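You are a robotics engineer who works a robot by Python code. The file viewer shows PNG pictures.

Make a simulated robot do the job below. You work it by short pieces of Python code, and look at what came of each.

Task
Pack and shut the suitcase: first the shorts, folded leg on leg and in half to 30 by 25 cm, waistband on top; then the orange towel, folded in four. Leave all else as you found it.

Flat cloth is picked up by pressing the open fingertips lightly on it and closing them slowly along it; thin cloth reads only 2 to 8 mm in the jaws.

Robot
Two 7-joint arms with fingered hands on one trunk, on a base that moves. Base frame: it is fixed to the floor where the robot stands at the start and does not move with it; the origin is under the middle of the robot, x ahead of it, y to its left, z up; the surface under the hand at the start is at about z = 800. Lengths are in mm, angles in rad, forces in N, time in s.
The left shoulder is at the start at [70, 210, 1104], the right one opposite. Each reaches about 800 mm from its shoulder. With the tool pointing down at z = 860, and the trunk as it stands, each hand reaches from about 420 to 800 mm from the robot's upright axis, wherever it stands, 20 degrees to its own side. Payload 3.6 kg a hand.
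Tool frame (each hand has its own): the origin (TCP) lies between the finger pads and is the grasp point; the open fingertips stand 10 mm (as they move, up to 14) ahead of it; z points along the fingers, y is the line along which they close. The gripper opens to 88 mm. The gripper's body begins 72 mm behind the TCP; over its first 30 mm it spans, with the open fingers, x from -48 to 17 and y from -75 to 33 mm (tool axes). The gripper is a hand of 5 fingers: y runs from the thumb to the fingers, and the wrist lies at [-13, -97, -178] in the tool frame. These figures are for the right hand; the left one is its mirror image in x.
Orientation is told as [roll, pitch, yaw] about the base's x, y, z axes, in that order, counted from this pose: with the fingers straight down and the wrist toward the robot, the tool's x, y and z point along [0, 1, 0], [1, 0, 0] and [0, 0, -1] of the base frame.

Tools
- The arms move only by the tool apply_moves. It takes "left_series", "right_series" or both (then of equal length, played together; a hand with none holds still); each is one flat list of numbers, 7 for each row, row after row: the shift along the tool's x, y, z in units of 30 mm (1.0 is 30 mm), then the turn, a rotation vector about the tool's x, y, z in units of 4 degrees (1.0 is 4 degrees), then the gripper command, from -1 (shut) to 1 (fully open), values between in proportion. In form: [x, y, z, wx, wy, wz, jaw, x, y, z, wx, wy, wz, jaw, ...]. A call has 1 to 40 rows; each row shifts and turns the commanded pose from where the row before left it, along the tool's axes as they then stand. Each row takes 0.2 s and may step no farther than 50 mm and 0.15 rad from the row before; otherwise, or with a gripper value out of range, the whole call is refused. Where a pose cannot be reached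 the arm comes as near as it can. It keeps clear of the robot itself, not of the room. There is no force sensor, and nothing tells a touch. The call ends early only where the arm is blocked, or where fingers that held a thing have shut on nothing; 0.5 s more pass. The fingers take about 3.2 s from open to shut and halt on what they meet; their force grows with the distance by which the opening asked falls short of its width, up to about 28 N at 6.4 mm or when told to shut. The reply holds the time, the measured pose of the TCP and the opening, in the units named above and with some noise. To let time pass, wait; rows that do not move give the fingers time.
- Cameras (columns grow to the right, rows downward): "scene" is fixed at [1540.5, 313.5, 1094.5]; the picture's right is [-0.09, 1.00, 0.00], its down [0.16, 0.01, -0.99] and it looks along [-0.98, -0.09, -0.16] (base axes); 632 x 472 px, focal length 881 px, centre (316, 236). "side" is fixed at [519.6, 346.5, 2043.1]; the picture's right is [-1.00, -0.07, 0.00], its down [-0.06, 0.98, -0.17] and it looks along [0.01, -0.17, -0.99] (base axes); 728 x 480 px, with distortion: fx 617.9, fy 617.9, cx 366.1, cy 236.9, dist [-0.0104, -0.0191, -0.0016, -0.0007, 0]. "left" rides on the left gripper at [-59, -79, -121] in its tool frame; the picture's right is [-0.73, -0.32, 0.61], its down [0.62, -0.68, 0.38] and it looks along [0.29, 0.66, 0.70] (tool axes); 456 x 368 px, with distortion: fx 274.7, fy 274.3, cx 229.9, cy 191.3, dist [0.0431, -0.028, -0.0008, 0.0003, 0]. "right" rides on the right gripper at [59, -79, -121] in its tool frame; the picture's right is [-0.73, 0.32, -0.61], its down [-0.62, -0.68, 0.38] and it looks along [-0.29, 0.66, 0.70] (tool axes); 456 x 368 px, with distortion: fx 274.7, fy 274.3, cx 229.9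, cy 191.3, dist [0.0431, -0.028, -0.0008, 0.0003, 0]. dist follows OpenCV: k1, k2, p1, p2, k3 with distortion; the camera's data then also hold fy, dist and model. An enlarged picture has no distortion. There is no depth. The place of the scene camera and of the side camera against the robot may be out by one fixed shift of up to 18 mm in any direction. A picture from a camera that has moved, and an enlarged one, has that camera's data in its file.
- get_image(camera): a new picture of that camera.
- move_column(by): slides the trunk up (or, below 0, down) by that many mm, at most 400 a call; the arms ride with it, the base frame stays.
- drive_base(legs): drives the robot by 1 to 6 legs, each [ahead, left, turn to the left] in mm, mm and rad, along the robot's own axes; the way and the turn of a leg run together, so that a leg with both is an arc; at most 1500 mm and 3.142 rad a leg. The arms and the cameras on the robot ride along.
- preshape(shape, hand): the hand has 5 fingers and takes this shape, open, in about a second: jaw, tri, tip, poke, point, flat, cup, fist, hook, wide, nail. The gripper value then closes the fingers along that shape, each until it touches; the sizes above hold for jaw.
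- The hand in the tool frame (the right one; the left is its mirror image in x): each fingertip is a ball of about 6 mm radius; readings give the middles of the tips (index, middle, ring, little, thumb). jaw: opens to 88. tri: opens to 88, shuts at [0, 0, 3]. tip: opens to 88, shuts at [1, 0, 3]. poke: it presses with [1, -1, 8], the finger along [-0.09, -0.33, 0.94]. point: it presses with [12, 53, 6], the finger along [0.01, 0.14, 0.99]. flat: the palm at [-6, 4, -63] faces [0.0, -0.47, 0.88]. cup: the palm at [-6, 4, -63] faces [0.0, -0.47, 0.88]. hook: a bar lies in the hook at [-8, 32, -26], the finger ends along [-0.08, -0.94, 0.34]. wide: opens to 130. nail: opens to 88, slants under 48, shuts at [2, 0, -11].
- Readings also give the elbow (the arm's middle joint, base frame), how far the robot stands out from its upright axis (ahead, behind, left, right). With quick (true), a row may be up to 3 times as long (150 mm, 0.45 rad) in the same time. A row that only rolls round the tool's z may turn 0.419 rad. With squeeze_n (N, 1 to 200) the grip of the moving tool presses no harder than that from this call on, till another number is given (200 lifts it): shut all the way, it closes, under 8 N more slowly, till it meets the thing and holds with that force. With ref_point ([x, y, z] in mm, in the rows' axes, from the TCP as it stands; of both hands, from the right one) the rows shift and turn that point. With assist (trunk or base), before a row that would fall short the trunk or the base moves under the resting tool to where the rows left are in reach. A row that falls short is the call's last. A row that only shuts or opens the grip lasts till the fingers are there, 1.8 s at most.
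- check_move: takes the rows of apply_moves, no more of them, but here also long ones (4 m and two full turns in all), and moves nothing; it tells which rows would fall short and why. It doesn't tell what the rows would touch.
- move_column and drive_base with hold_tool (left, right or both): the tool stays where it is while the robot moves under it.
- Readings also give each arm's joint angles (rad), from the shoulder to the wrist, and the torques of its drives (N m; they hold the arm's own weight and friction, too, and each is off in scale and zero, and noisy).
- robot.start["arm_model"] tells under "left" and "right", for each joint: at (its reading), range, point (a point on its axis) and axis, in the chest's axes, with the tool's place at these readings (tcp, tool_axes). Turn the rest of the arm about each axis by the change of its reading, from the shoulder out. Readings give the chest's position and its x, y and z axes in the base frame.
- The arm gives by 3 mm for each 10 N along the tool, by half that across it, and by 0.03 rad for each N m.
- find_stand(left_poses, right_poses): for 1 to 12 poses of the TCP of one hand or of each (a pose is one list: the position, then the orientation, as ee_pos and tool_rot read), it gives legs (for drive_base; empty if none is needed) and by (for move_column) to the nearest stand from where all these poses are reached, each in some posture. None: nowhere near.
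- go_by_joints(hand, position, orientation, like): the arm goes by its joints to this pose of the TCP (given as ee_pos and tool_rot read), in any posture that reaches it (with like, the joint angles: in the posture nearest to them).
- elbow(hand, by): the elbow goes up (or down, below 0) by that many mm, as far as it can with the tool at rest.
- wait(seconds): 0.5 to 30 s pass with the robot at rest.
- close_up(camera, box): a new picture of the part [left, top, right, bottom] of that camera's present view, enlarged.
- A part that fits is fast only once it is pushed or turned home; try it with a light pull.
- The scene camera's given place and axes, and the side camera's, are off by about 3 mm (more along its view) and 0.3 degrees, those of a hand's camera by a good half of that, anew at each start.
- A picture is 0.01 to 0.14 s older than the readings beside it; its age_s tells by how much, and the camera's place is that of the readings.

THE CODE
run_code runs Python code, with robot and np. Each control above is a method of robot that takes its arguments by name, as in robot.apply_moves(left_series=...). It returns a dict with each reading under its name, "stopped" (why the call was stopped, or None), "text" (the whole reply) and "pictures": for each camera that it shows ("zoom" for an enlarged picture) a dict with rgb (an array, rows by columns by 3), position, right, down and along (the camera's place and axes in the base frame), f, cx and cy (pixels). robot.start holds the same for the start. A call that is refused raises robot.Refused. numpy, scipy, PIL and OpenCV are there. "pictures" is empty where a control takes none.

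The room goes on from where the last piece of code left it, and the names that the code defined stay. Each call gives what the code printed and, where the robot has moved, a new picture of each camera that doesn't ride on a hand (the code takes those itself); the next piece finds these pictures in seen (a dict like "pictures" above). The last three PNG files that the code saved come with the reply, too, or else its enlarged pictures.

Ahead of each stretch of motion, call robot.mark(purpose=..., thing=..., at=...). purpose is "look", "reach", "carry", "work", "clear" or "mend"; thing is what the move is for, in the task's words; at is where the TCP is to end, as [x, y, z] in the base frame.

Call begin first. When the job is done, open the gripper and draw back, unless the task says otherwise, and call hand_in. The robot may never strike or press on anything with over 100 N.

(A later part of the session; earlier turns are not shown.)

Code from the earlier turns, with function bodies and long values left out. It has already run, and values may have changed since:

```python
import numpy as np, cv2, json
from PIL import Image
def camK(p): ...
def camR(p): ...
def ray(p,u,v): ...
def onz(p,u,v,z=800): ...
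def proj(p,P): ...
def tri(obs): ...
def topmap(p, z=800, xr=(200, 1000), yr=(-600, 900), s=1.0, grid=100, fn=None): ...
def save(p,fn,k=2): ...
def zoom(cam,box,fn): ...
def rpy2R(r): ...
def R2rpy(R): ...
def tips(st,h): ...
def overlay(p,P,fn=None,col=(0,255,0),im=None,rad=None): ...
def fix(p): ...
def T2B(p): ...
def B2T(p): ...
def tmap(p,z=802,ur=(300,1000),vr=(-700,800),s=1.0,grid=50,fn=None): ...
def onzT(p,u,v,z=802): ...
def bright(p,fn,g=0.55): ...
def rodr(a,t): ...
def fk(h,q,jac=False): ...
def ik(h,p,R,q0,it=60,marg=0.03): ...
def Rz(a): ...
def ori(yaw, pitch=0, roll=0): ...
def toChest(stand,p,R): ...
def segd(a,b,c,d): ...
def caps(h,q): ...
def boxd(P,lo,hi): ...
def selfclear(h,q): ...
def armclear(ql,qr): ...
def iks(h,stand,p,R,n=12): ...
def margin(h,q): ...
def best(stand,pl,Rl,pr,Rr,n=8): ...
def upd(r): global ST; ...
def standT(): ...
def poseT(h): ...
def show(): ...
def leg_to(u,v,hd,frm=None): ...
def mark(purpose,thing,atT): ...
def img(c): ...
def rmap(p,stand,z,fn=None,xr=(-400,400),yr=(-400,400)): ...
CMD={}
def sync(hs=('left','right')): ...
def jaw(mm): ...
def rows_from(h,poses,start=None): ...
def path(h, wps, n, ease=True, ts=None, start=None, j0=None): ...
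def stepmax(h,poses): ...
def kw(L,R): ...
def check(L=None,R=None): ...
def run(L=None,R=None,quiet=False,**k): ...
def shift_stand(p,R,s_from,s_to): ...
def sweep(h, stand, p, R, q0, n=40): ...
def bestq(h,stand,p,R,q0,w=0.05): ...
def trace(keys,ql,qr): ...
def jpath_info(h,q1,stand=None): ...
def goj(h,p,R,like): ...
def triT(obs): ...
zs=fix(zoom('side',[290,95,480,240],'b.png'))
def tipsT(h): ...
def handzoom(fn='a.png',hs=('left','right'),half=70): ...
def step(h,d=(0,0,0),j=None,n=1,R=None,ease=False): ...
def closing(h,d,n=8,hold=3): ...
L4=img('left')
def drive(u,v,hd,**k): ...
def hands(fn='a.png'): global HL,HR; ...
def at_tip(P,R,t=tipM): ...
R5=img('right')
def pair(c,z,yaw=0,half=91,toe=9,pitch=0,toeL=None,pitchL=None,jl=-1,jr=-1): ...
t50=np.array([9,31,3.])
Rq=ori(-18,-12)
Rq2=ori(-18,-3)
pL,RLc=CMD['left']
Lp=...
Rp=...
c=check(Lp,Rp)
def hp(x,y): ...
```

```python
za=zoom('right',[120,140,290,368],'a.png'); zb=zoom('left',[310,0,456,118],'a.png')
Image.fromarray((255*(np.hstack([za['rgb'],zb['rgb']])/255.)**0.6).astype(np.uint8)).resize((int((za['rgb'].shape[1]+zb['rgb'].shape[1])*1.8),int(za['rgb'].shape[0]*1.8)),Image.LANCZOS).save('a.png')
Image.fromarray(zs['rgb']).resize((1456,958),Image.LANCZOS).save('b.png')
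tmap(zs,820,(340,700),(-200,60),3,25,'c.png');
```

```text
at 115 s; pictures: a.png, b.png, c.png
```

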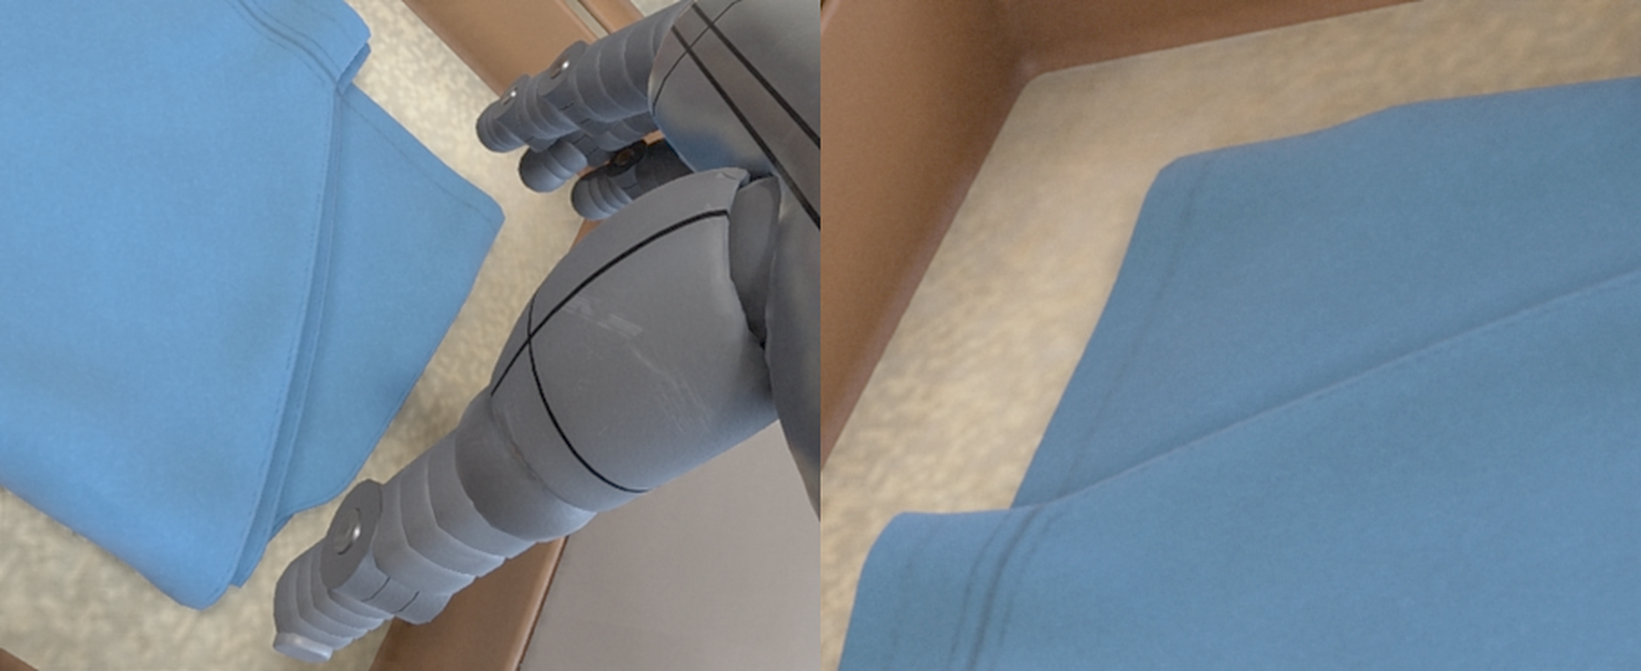

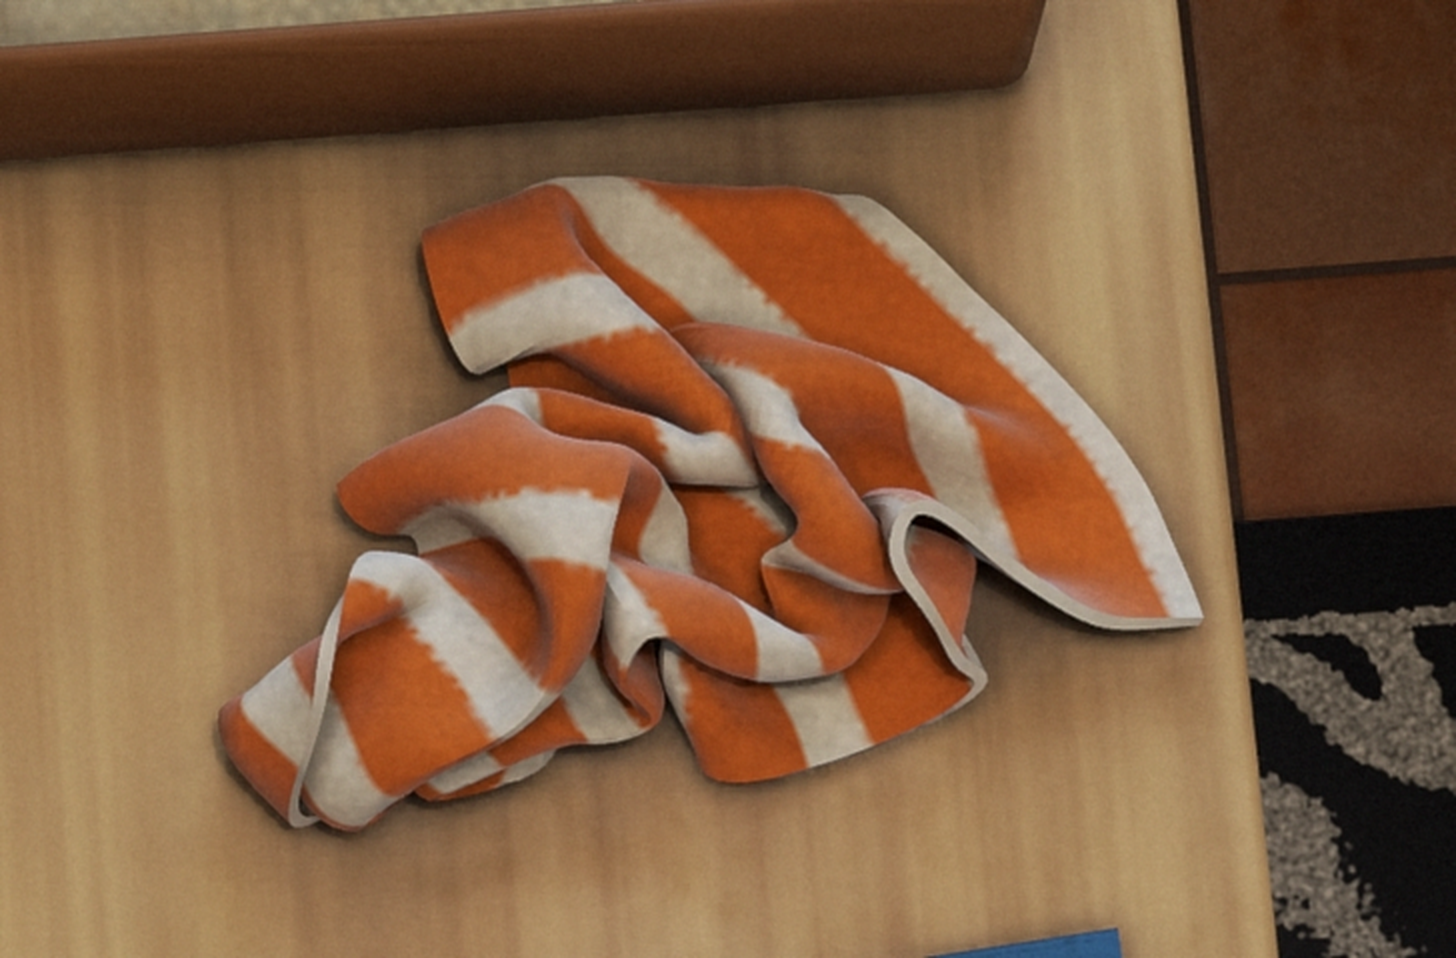

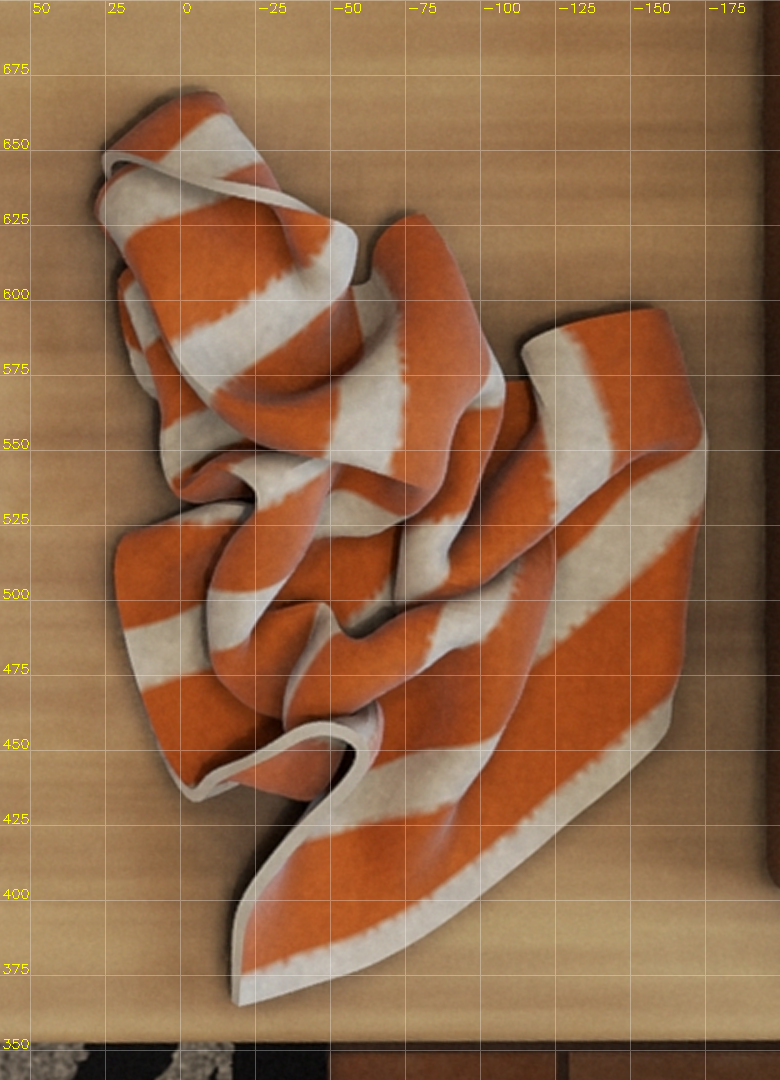

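```python
save(R5,'a.png')
Image.fromarray(L4['rgb'][10:150,130:290]).resize((960,840),Image.LANCZOS).save('b.png')
print('C1',triT([(zs,600,311),(L4,388/1.6,66/1.6)]))
```

```text
C1 (array([364.6, -19.9, 810.9]), [array([-0.7,  0.2]), array([ 0.1, -0.2])])
at 115 s; pictures: a.png, b.png
```

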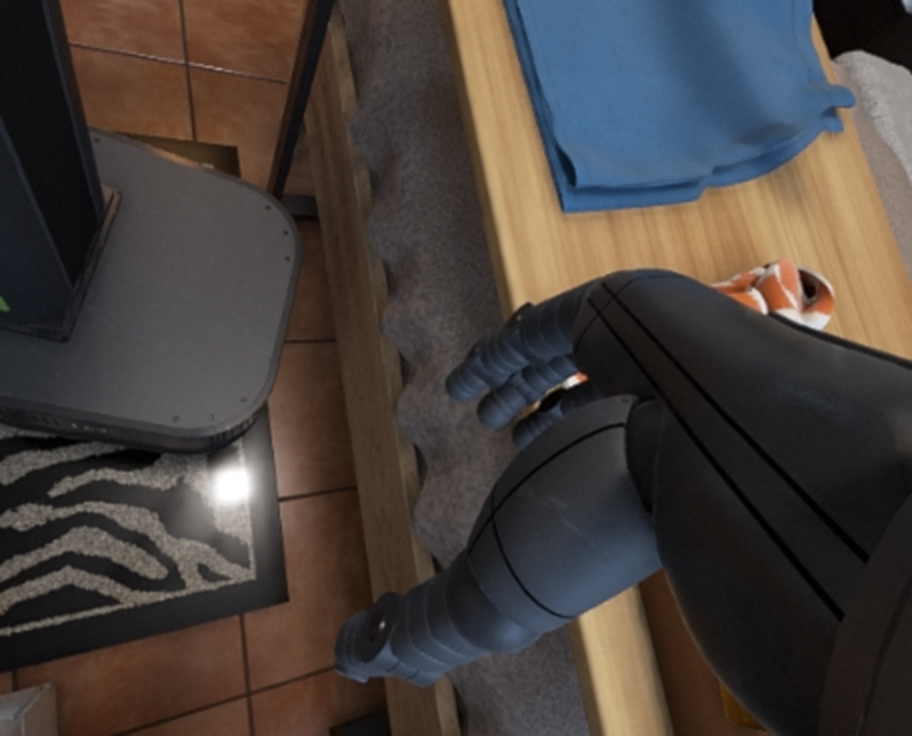

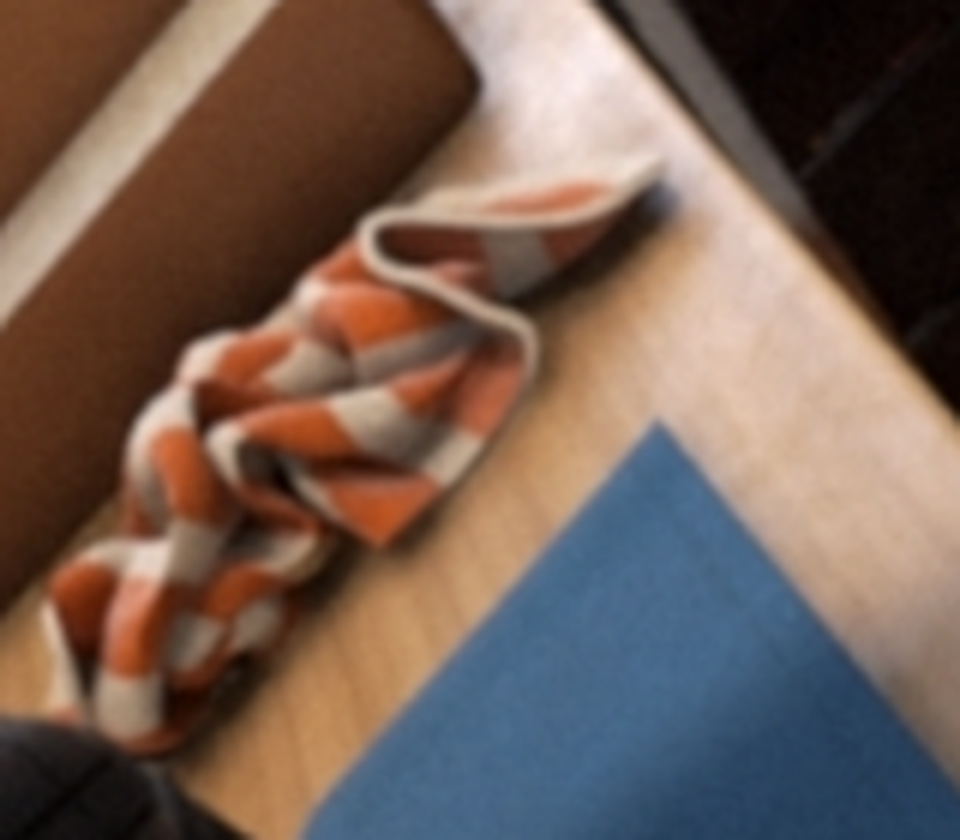

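```python
mark('reach','orange towel',[385,-35,815])
drive(20,200,20)
Rp=path('right',[([470,30,1000],ori(40,0),1),([372,-48,925],ori(55,0),jaw(76))],14)
Lp=path('left',[([470,290,1010],ori(-65,0),1)],14)
c=check(Lp,Rp)
if 'fall short' not in c['text']:
    run(Lp,Rp); hands()
```

```text
t 118.0 stand [ 30.5 205.5  18.2 149.8] stopped None
left [ 468.   372.  1029.7] rpy [-0.1 -0.3  5.9] open 86.8 q [ 1.73  0.5  -1.91  2.1   0.87 -1.21  1.6 ] el [ 255.  630. 1288.]
right [ 587.3  119.6 1030.8] rpy [-0.2  4.9 39.5] open 86.5 q [ 1.21  1.18 -1.28  1.99  1.18 -1.08  0.48] el [ 373. -190. 1211.]
left 14 max step [7.65  0.112]
right 14 max step [26.137  0.047]
every row is in reach
left fingertips at the last pose, as now bent (base frame): [[447.0, 310.0, 1007.0], [462.0, 314.0, 1007.0], [473.0, 321.0, 1010.0], [482.0, 332.0, 1025.0], [399.0, 393.0, 1009.0]]
right fingertips at the last pose, as now bent (base frame): [[393.0, 49.0, 922.0], [406.0, 43.0, 920.0], [419.0, 38.0, 924.0], [430.0, 29.0, 940.0], [352.0, -43.0, 923.0]]
left off [ 0.1 -2.   0. ] [-0.2  0.2 -0.2]
right off [ 0.9 -0.4 -0.9] [ 0.1 -0.1 -0.2]
t 122.2 stand [ 30.5 205.5  18.1 149.5] stopped None
left [ 470.1  288.  1010. ] rpy [ -0.3  -0.1 -65.2] open 86.8 q [ 1.7   0.39 -1.94  1.78  1.72 -0.59 -0.16] el [ 276.  606. 1279.]
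right [372.9 -48.4 924.1] rpy [ 0.  -0.1 54.8] open 76.0 q [ 0.7   1.96 -1.64  2.37  1.1  -0.1  -0.06] el [ 195. -271. 1320.]
at 122 s; pictures: scene, side, a.png
```

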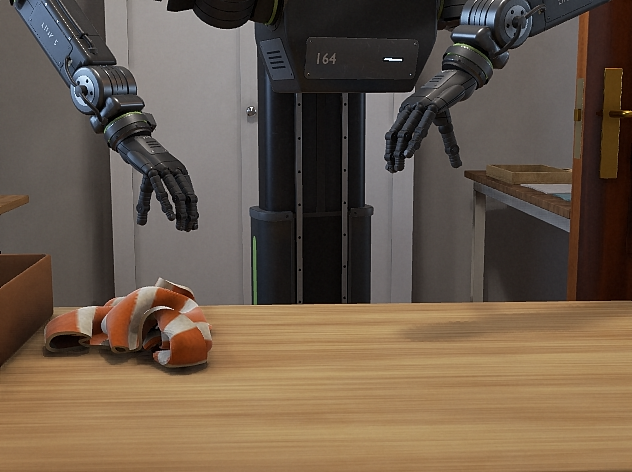

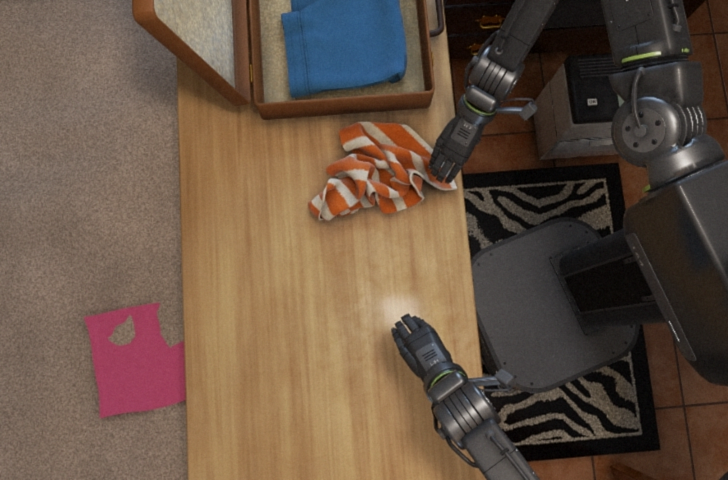

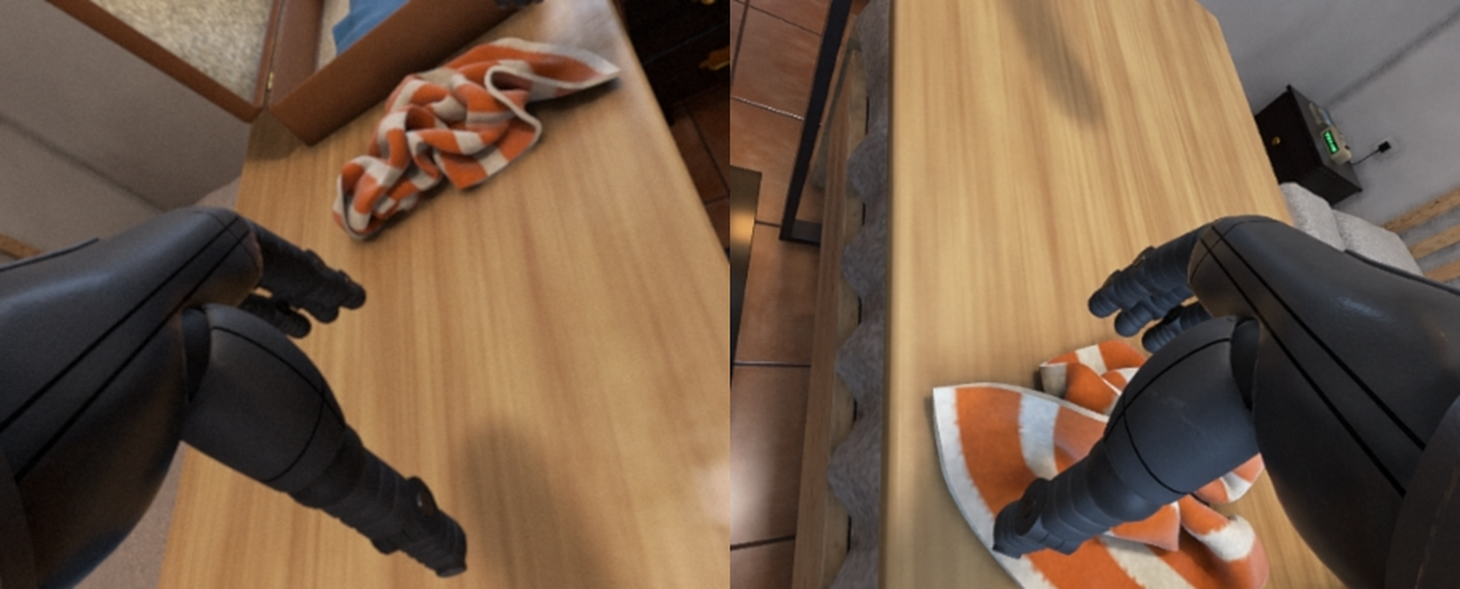

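```python
zl=zoom('left',[280,0,404,100],'a.png'); zr=zoom('right',[100,215,250,336],'a.png')
Image.fromarray(np.hstack([zl['rgb'],zr['rgb']])).resize((1824,736),Image.LANCZOS).save('a.png')
print(zl['rgb'].shape,zr['rgb'].shape)
print('C1',triT([(zs,600,311),(HL,*hp(619,71)),(HR,*hp(933,389))]))
print('edge at stripe',triT([(zs,508,287),(HR,*hp(1023,392))]),triT([(zs,487,266),(HR,*hp(1060,403))]))
```

```text
(373, 456, 3) (373, 456, 3)
C1 (array([362.3, -20.4, 816.7]), [array([ 4.2, -3. ]), array([0.8, 1.6]), array([ 4. , -0.2])])
edge at stripe (array([415.9, -29.9, 819.4]), [array([ 9.1, 11. ]), array([6.1, 7.1])]) (array([430.1, -40.1, 834.2]), [array([ 7.8, 11.3]), array([5.6, 7.2])])
at 122 s; pictures: a.png
```

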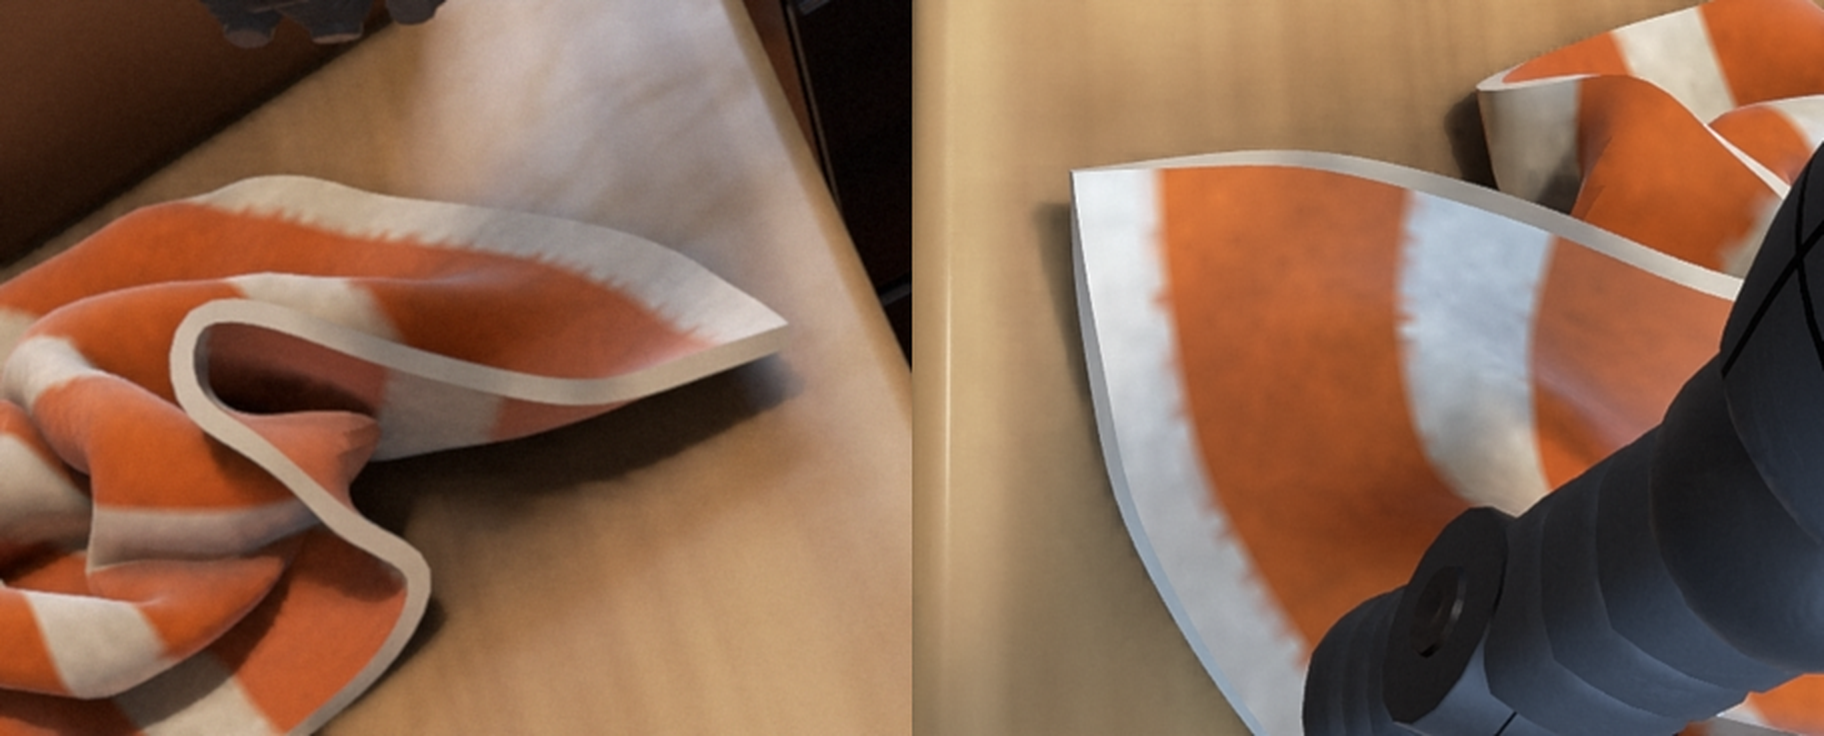

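```python
def q2(x,y): return ((x-912)/2,y*373/736) if x>912 else (x/2,y*373/736)
for n,a,b in [('C1 top',(788,323),(1073,172)),('white/orange on edge',(712,345),(1157,169)),('stripe1 start',(508,377),(1413,191)),('stripe1 end',(397,343),(1555,234))]:
    print(n,triT([(zl,*q2(*a)),(zr,*q2(*b))]))
for pt in [(1120,505),(1255,730),(1200,520),(1305,660),(1240,330)]: print(pt,onzT(zr,*q2(*pt),805),onzT(zr,*q2(*pt),812))
print('belly',onzT(zl,*q2(500,440),802),onzT(zl,*q2(620,402),806))
```

```text
C1 top (array([360.1, -21.2, 818.8]), [array([ 5.8, -0.9]), array([7.2, 1.5])])
white/orange on edge (array([371.5, -21.6, 821.5]), [array([ 8. , -0.9]), array([9.9, 2. ])])
stripe1 start (array([404.6, -27.5, 832.3]), [array([6.1, 0.1]), array([7.6, 1.4])])
stripe1 end (array([420.1, -36.9, 844.5]), [array([6.1, 0.6]), array([7.9, 1.4])])
(1120, 505) [368.5 -63.7 805. ] [365.9 -64.2 812. ]
(1255, 730) [386.1 -94.8 805. ] [382.9 -94.4 812. ]
(1200, 520) [379.6 -67.  805. ] [376.7 -67.3 812. ]
(1305, 660) [393.9 -87.4 805. ] [390.6 -87.1 812. ]
(1240, 330) [387.  -41.2 805. ] [383.8 -42.3 812. ]
belly [413.5 -49.4 802. ] [390.9 -38.4 806. ]
at 122 s; pictures: none, as the robot has not moved
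```

```python
RC=ori(75,-1.5)
Rp=path('right',[([389,-25,860],RC,jaw(44)),([390,-24.5,822],RC,jaw(44)),([390,-24.5,809.5],RC,jaw(44))],13,ts=[0.5,0.8,1])
c=check(None,Rp)
if 'fall short' not in c['text']:
    run(None,Rp); print(tipsT('right'))
    zl=zoom('left',[280,0,404,100],'a.png'); zr=zoom('right',[110,190,270,321],'a.png')
    Image.fromarray(np.hstack([zl['rgb'],zr['rgb']])).resize((1460,589),Image.LANCZOS).save('a.png')
```

```text
right 13 max step [13.56   0.068]
every row is in reach
right fingertips at the last pose, as now bent (base frame): [[391.0, 72.0, 804.0], [405.0, 71.0, 805.0], [419.0, 70.0, 808.0], [430.0, 65.0, 821.0], [385.0, -16.0, 807.0]]
right off [-0.5  0.4  1.3] [-0.2  0.1 -0.2]
t 125.7 stand [ 30.5 205.5  18.2 149.5] stopped None
left [ 470.1  288.9 1009.8] rpy [ -0.3  -0.1 -65.2] open 86.8 q [ 1.69  0.39 -1.94  1.78  1.72 -0.59 -0.16] el [ 276.  606. 1278.]
right [389.5 -24.1 810.8] rpy [ 0.   1.7 74.8] open 43.8 q [ 0.27  1.54 -1.29  2.    1.89 -0.17 -1.13] el [ 271. -258. 1219.]
[[392.2   3.9 806.7]
 [405.7  -0.1 807. ]
 [419.5  -3.1 809.7]
 [431.5  -4.  820.8]
 [381.8 -51.5 809.9]]
at 126 s; pictures: scene, side, a.png
```

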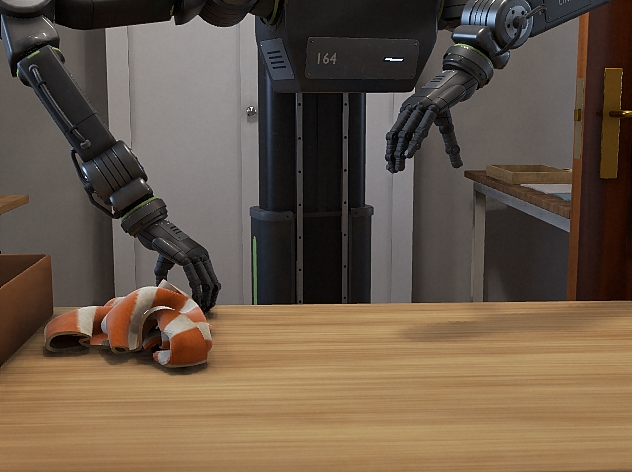

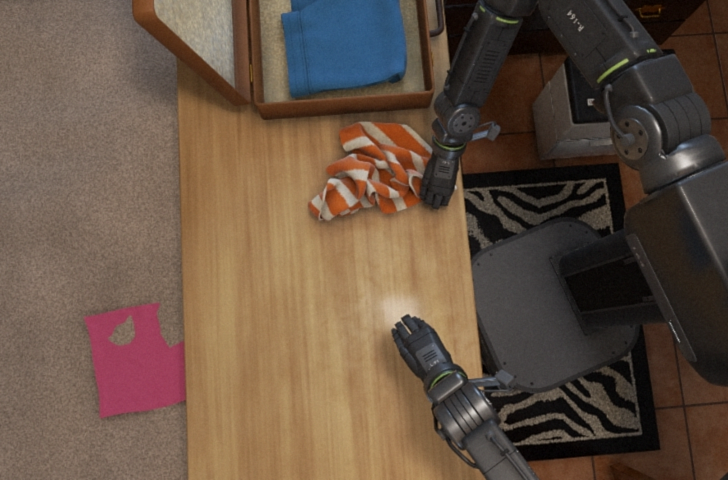

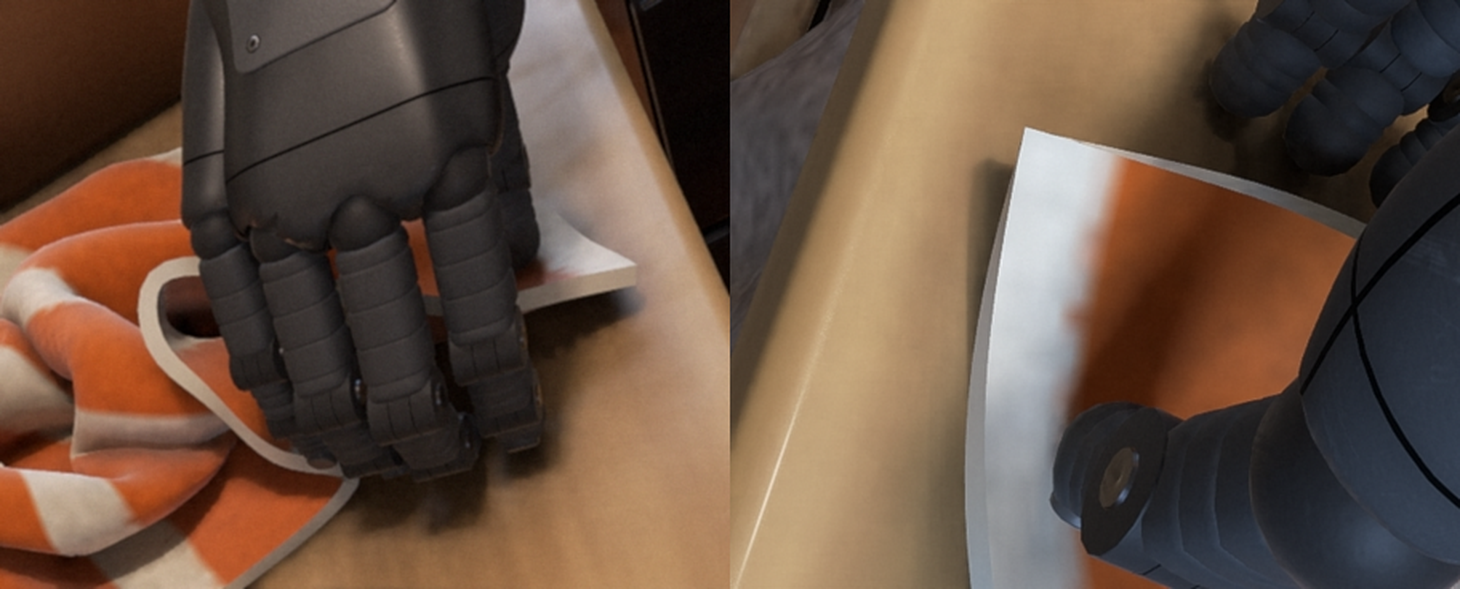

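```python
mark('work','orange towel',[385,-43,810])
run(None,closing('right',-RC[:,1]*18+[0,0,0.5])); print(tipsT('right'))
zl=zoom('left',[280,0,404,100],'a.png'); zr=zoom('right',[110,190,270,321],'a.png')
Image.fromarray(np.hstack([zl['rgb'],zr['rgb']])).resize((1460,589),Image.LANCZOS).save('a.png')
```

```text
right off [-0.5  1.1  0.4] [ 0.  -0.  -0.1]
t 128.6 stand [ 30.5 205.5  18.1 149.5] stopped None
left [ 470.3  288.6 1009.9] rpy [ -0.3  -0.1 -65.2] open 86.8 q [ 1.69  0.39 -1.94  1.78  1.72 -0.59 -0.16] el [ 276.  606. 1278.]
right [384.8 -40.8 810.9] rpy [ 0.   1.5 74.9] open 6.8 q [ 0.25  1.57 -1.3   1.98  2.26 -0.16 -1.52] el [ 268. -260. 1229.]
[[384.6 -27.6 806.5]
 [396.9 -33.9 806.7]
 [407.9 -41.6 809.8]
 [421.3 -43.7 820.4]
 [383.1 -38.8 813. ]]
at 129 s; pictures: scene, side, a.png
```

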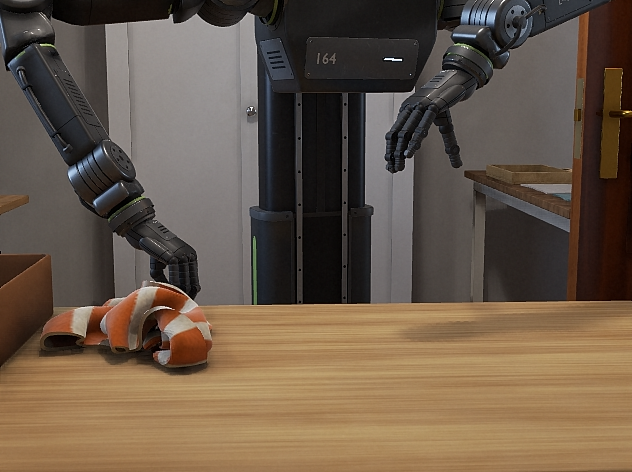

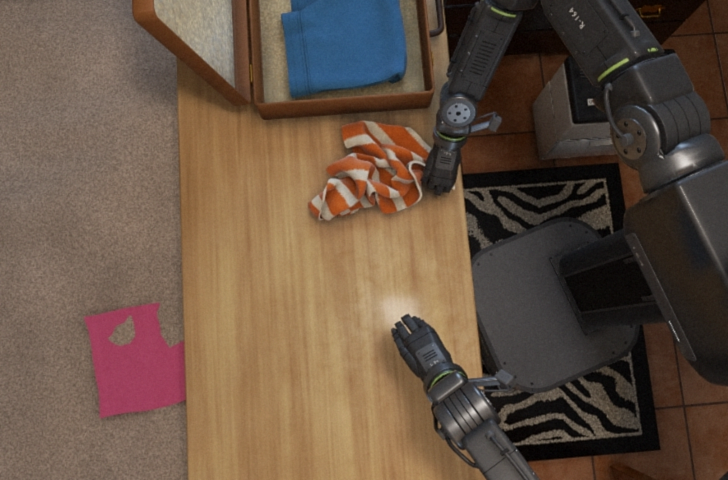

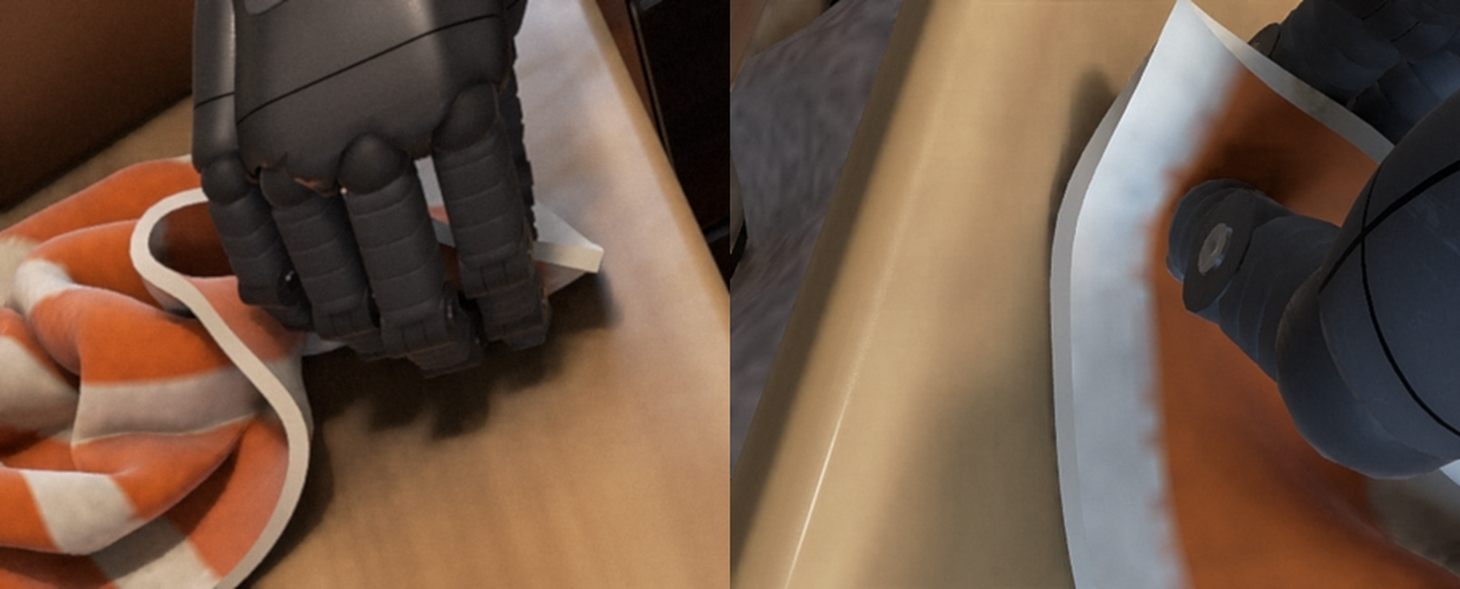

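```python
mark('work','orange towel',[560,80,1370])
Rp=path('right',[([420,-35,920],ori(70,5),-1),([510,15,1160],ori(50,22),-1),([560,80,1370],ori(35,45),-1)],26)
c=check(None,Rp)
if 'fall short' not in c['text']:
    run(None,Rp); hands()
    zoom('scene',[60,0,460,380],'b.png')
```

```text
right 26 max step [29.616  0.06 ]
every row is in reach
right fingertips at the last pose, as now bent (base frame): [[550.0, 166.0, 1376.0], [558.0, 155.0, 1374.0], [562.0, 141.0, 1373.0], [566.0, 127.0, 1381.0], [542.0, 156.0, 1372.0]]
right off [-0.4 -1.3 -0.3] [0.  0.1 0.3]
t 135.2 stand [ 30.5 205.5  18.1 150.7] stopped None
left [ 470.4  288.5 1009.8] rpy [ -0.3   0.  -65.2] open 86.8 q [ 1.69  0.39 -1.94  1.78  1.72 -0.59 -0.16] el [ 276.  606. 1279.]
right [ 559.6   78.7 1369.7] rpy [  0.1 -44.9  35.2] open 5.0 q [ 0.44  2.4  -0.24  2.26  2.55  0.08 -0.2 ] el [ 160. -197. 1466.]
at 136 s; pictures: scene, side, a.png, b.png
```

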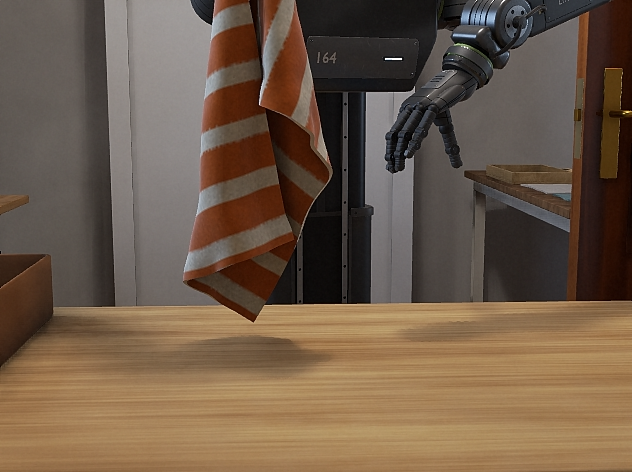

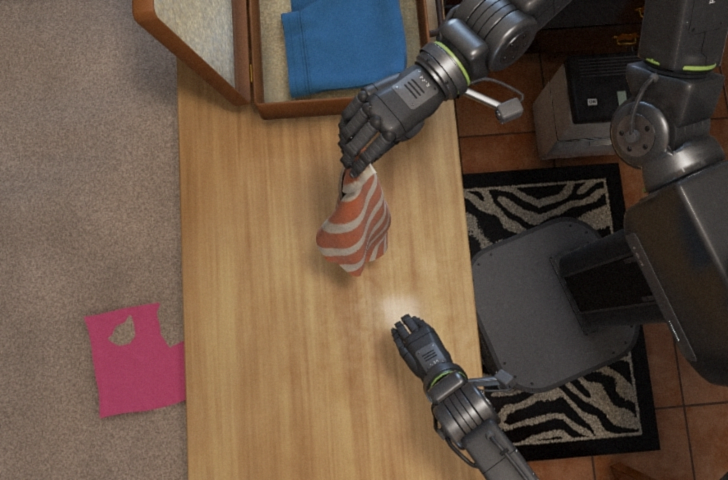

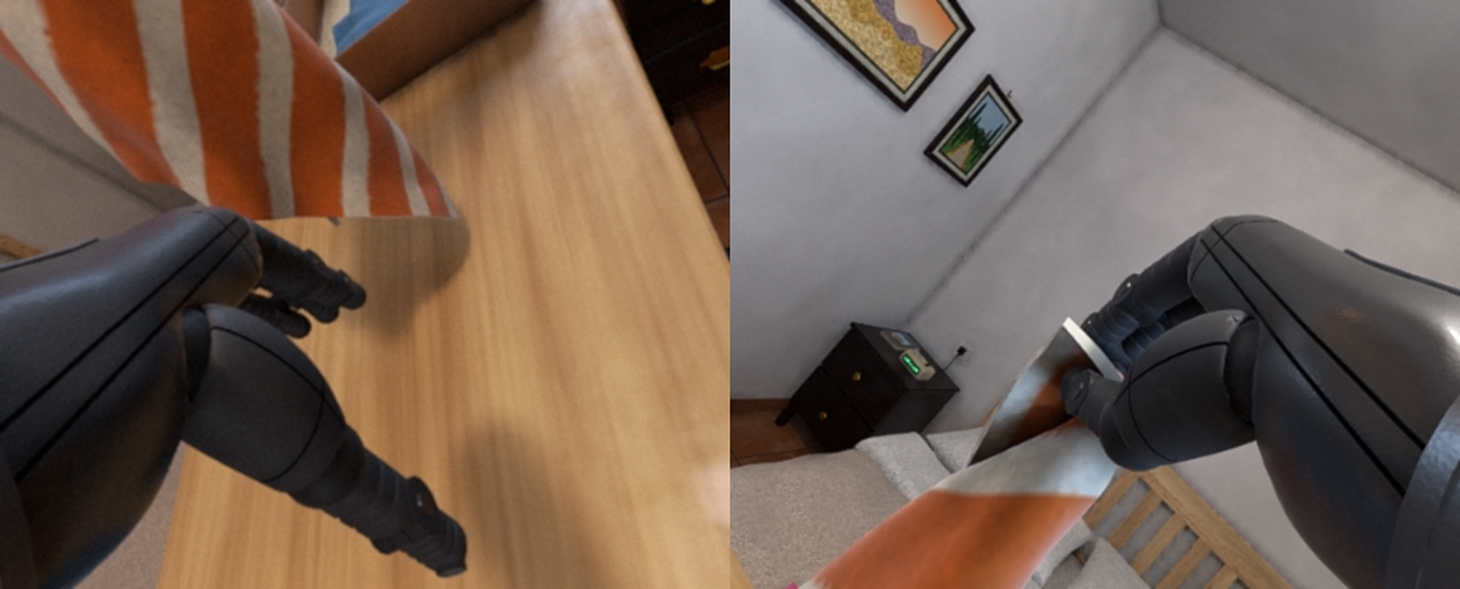

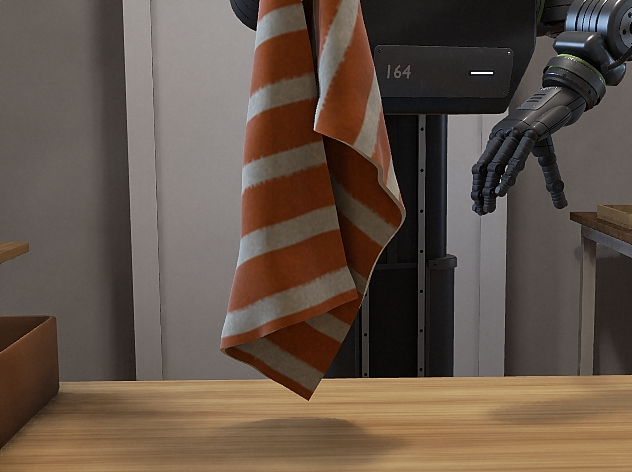

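```python
zA=fix(zoom('side',[290,150,430,290],'a.png')); zB=zoom('scene',[150,0,400,335],'b.png')
print(zA['rgb'].shape,zB['rgb'].shape)
Image.fromarray(zA['rgb']).resize((zA['rgb'].shape[1]*2,zA['rgb'].shape[0]*2),Image.LANCZOS).save('a.png')
Image.fromarray(zB['rgb']).resize((zB['rgb'].shape[1]*2,zB['rgb'].shape[0]*2),Image.LANCZOS).save('b.png')
SC7=img('scene')
def rayT(p,a,b,us):
    o=B2T(p['position']); r=B2T(ray(p,a,b)); return np.array([o+r*(u-o[0])/r[0] for u in us])
im=np.ascontiguousarray(zA['rgb'].copy())
for (a,b),col in (((260,104),(0,255,0)),((294,236),(0,255,255)),((253,322),(255,0,255)),((332,174),(255,255,0))):
    P=rayT(SC7,a,b,[500,525,550,575,600,625,650]); print(np.round(P[[0,4]])); im=overlay(zA,T2B(P),col=col,im=im)
Image.fromarray(im).resize((im.shape[1]*2,im.shape[0]*2),Image.LANCZOS).save('a.png')
```

```text
(479, 728, 3) (472, 632, 3)
[[ 500.   83. 1083.]
 [ 600.   84. 1084.]]
[[500. 123. 922.]
 [600. 120. 938.]]
[[500.  71. 814.]
 [600.  74. 840.]]
[[ 500.  169.  998.]
 [ 600.  163. 1007.]]
at 138 s; pictures: b.png, a.png
```

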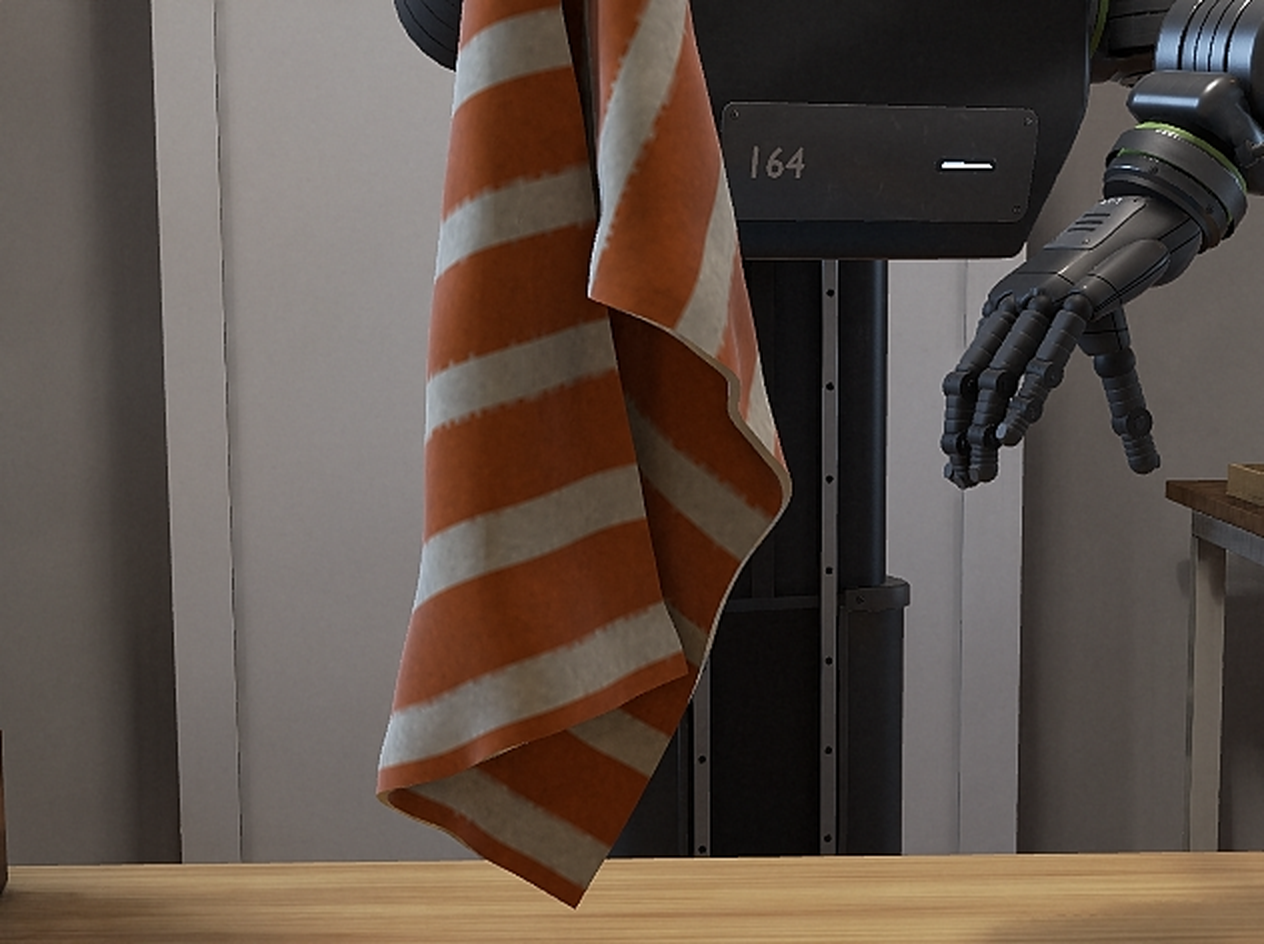

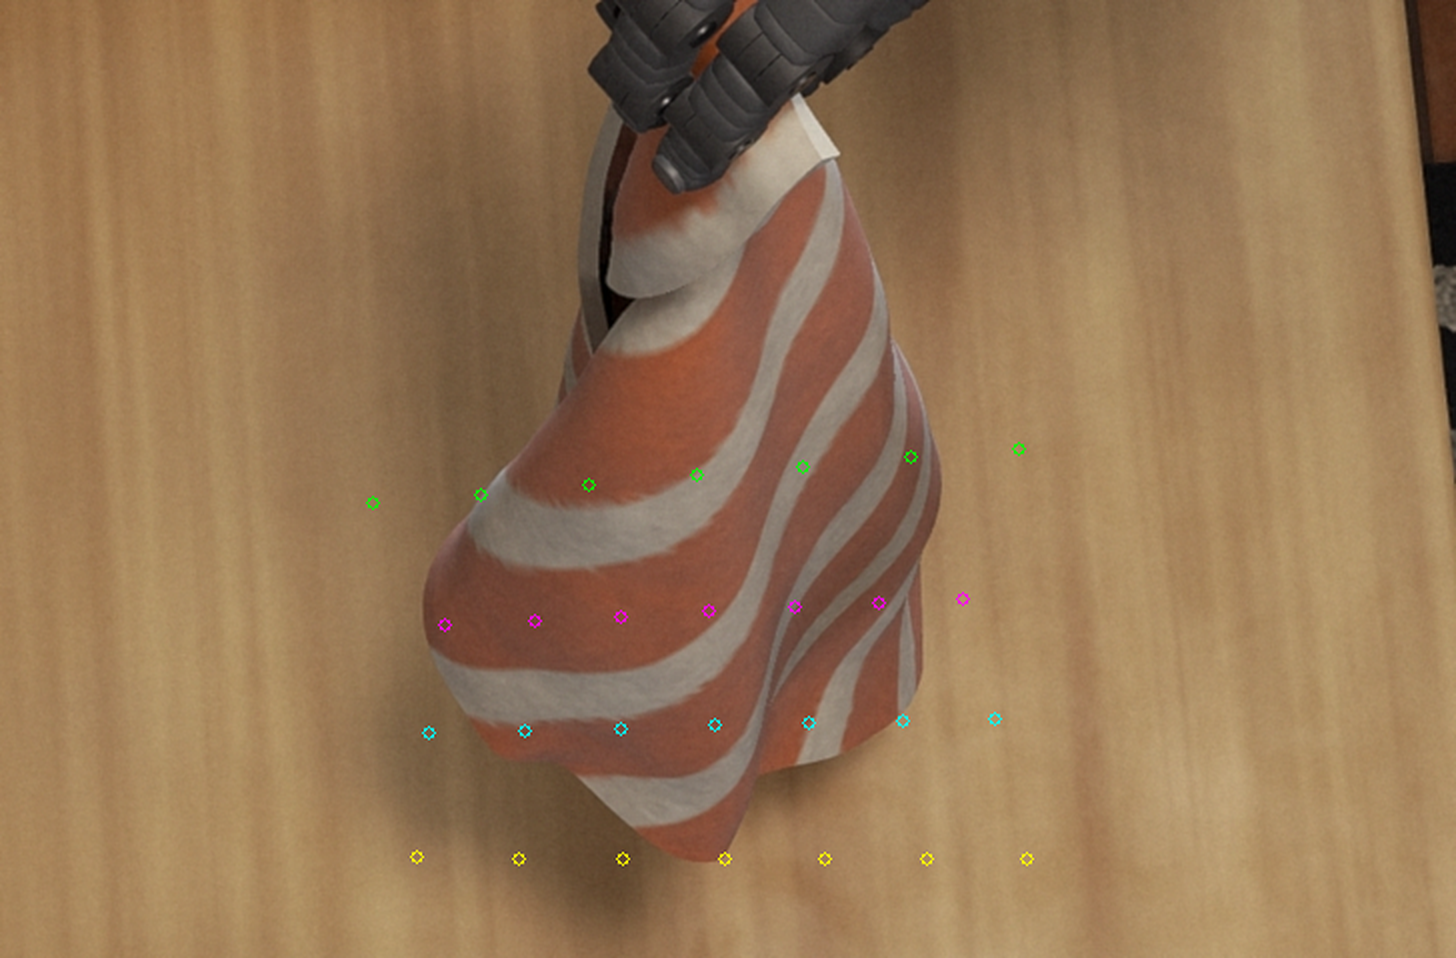

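```python
zl=zoom('left',[150,90,300,211],'a.png'); Image.fromarray(zl['rgb']).resize((912,746),Image.LANCZOS).save('a.png')
print('C3',triT([(zB,688/2,671/2),(HL,*hp(335,223))]))
for n,q in dict(C2=(590,297),C3=(688,671),C4=(576,908),edge1=(662,602),edge2=(648,518),flute=(790,490),lowfold=(378,795)).items():
    print(n,np.round(rayT(zB,q[0]/2,q[1]/2,[560,600])))
```

```text
C3 (array([569.7, 119.8, 933.1]), [array([-2.7, -2.7]), array([0.8, 2.4])])
C2 [[ 560.   84. 1082.]
 [ 600.   84. 1082.]]
C3 [[560. 122. 929.]
 [600. 121. 936.]]
C4 [[560.  75. 829.]
 [600.  76. 840.]]
edge1 [[560. 112. 958.]
 [600. 111. 963.]]
edge2 [[560. 106. 993.]
 [600. 106. 997.]]
flute [[ 560.  164. 1004.]
 [ 600.  162. 1007.]]
lowfold [[560.  -6. 878.]
 [600.  -2. 887.]]
at 138 s; pictures: a.png
```

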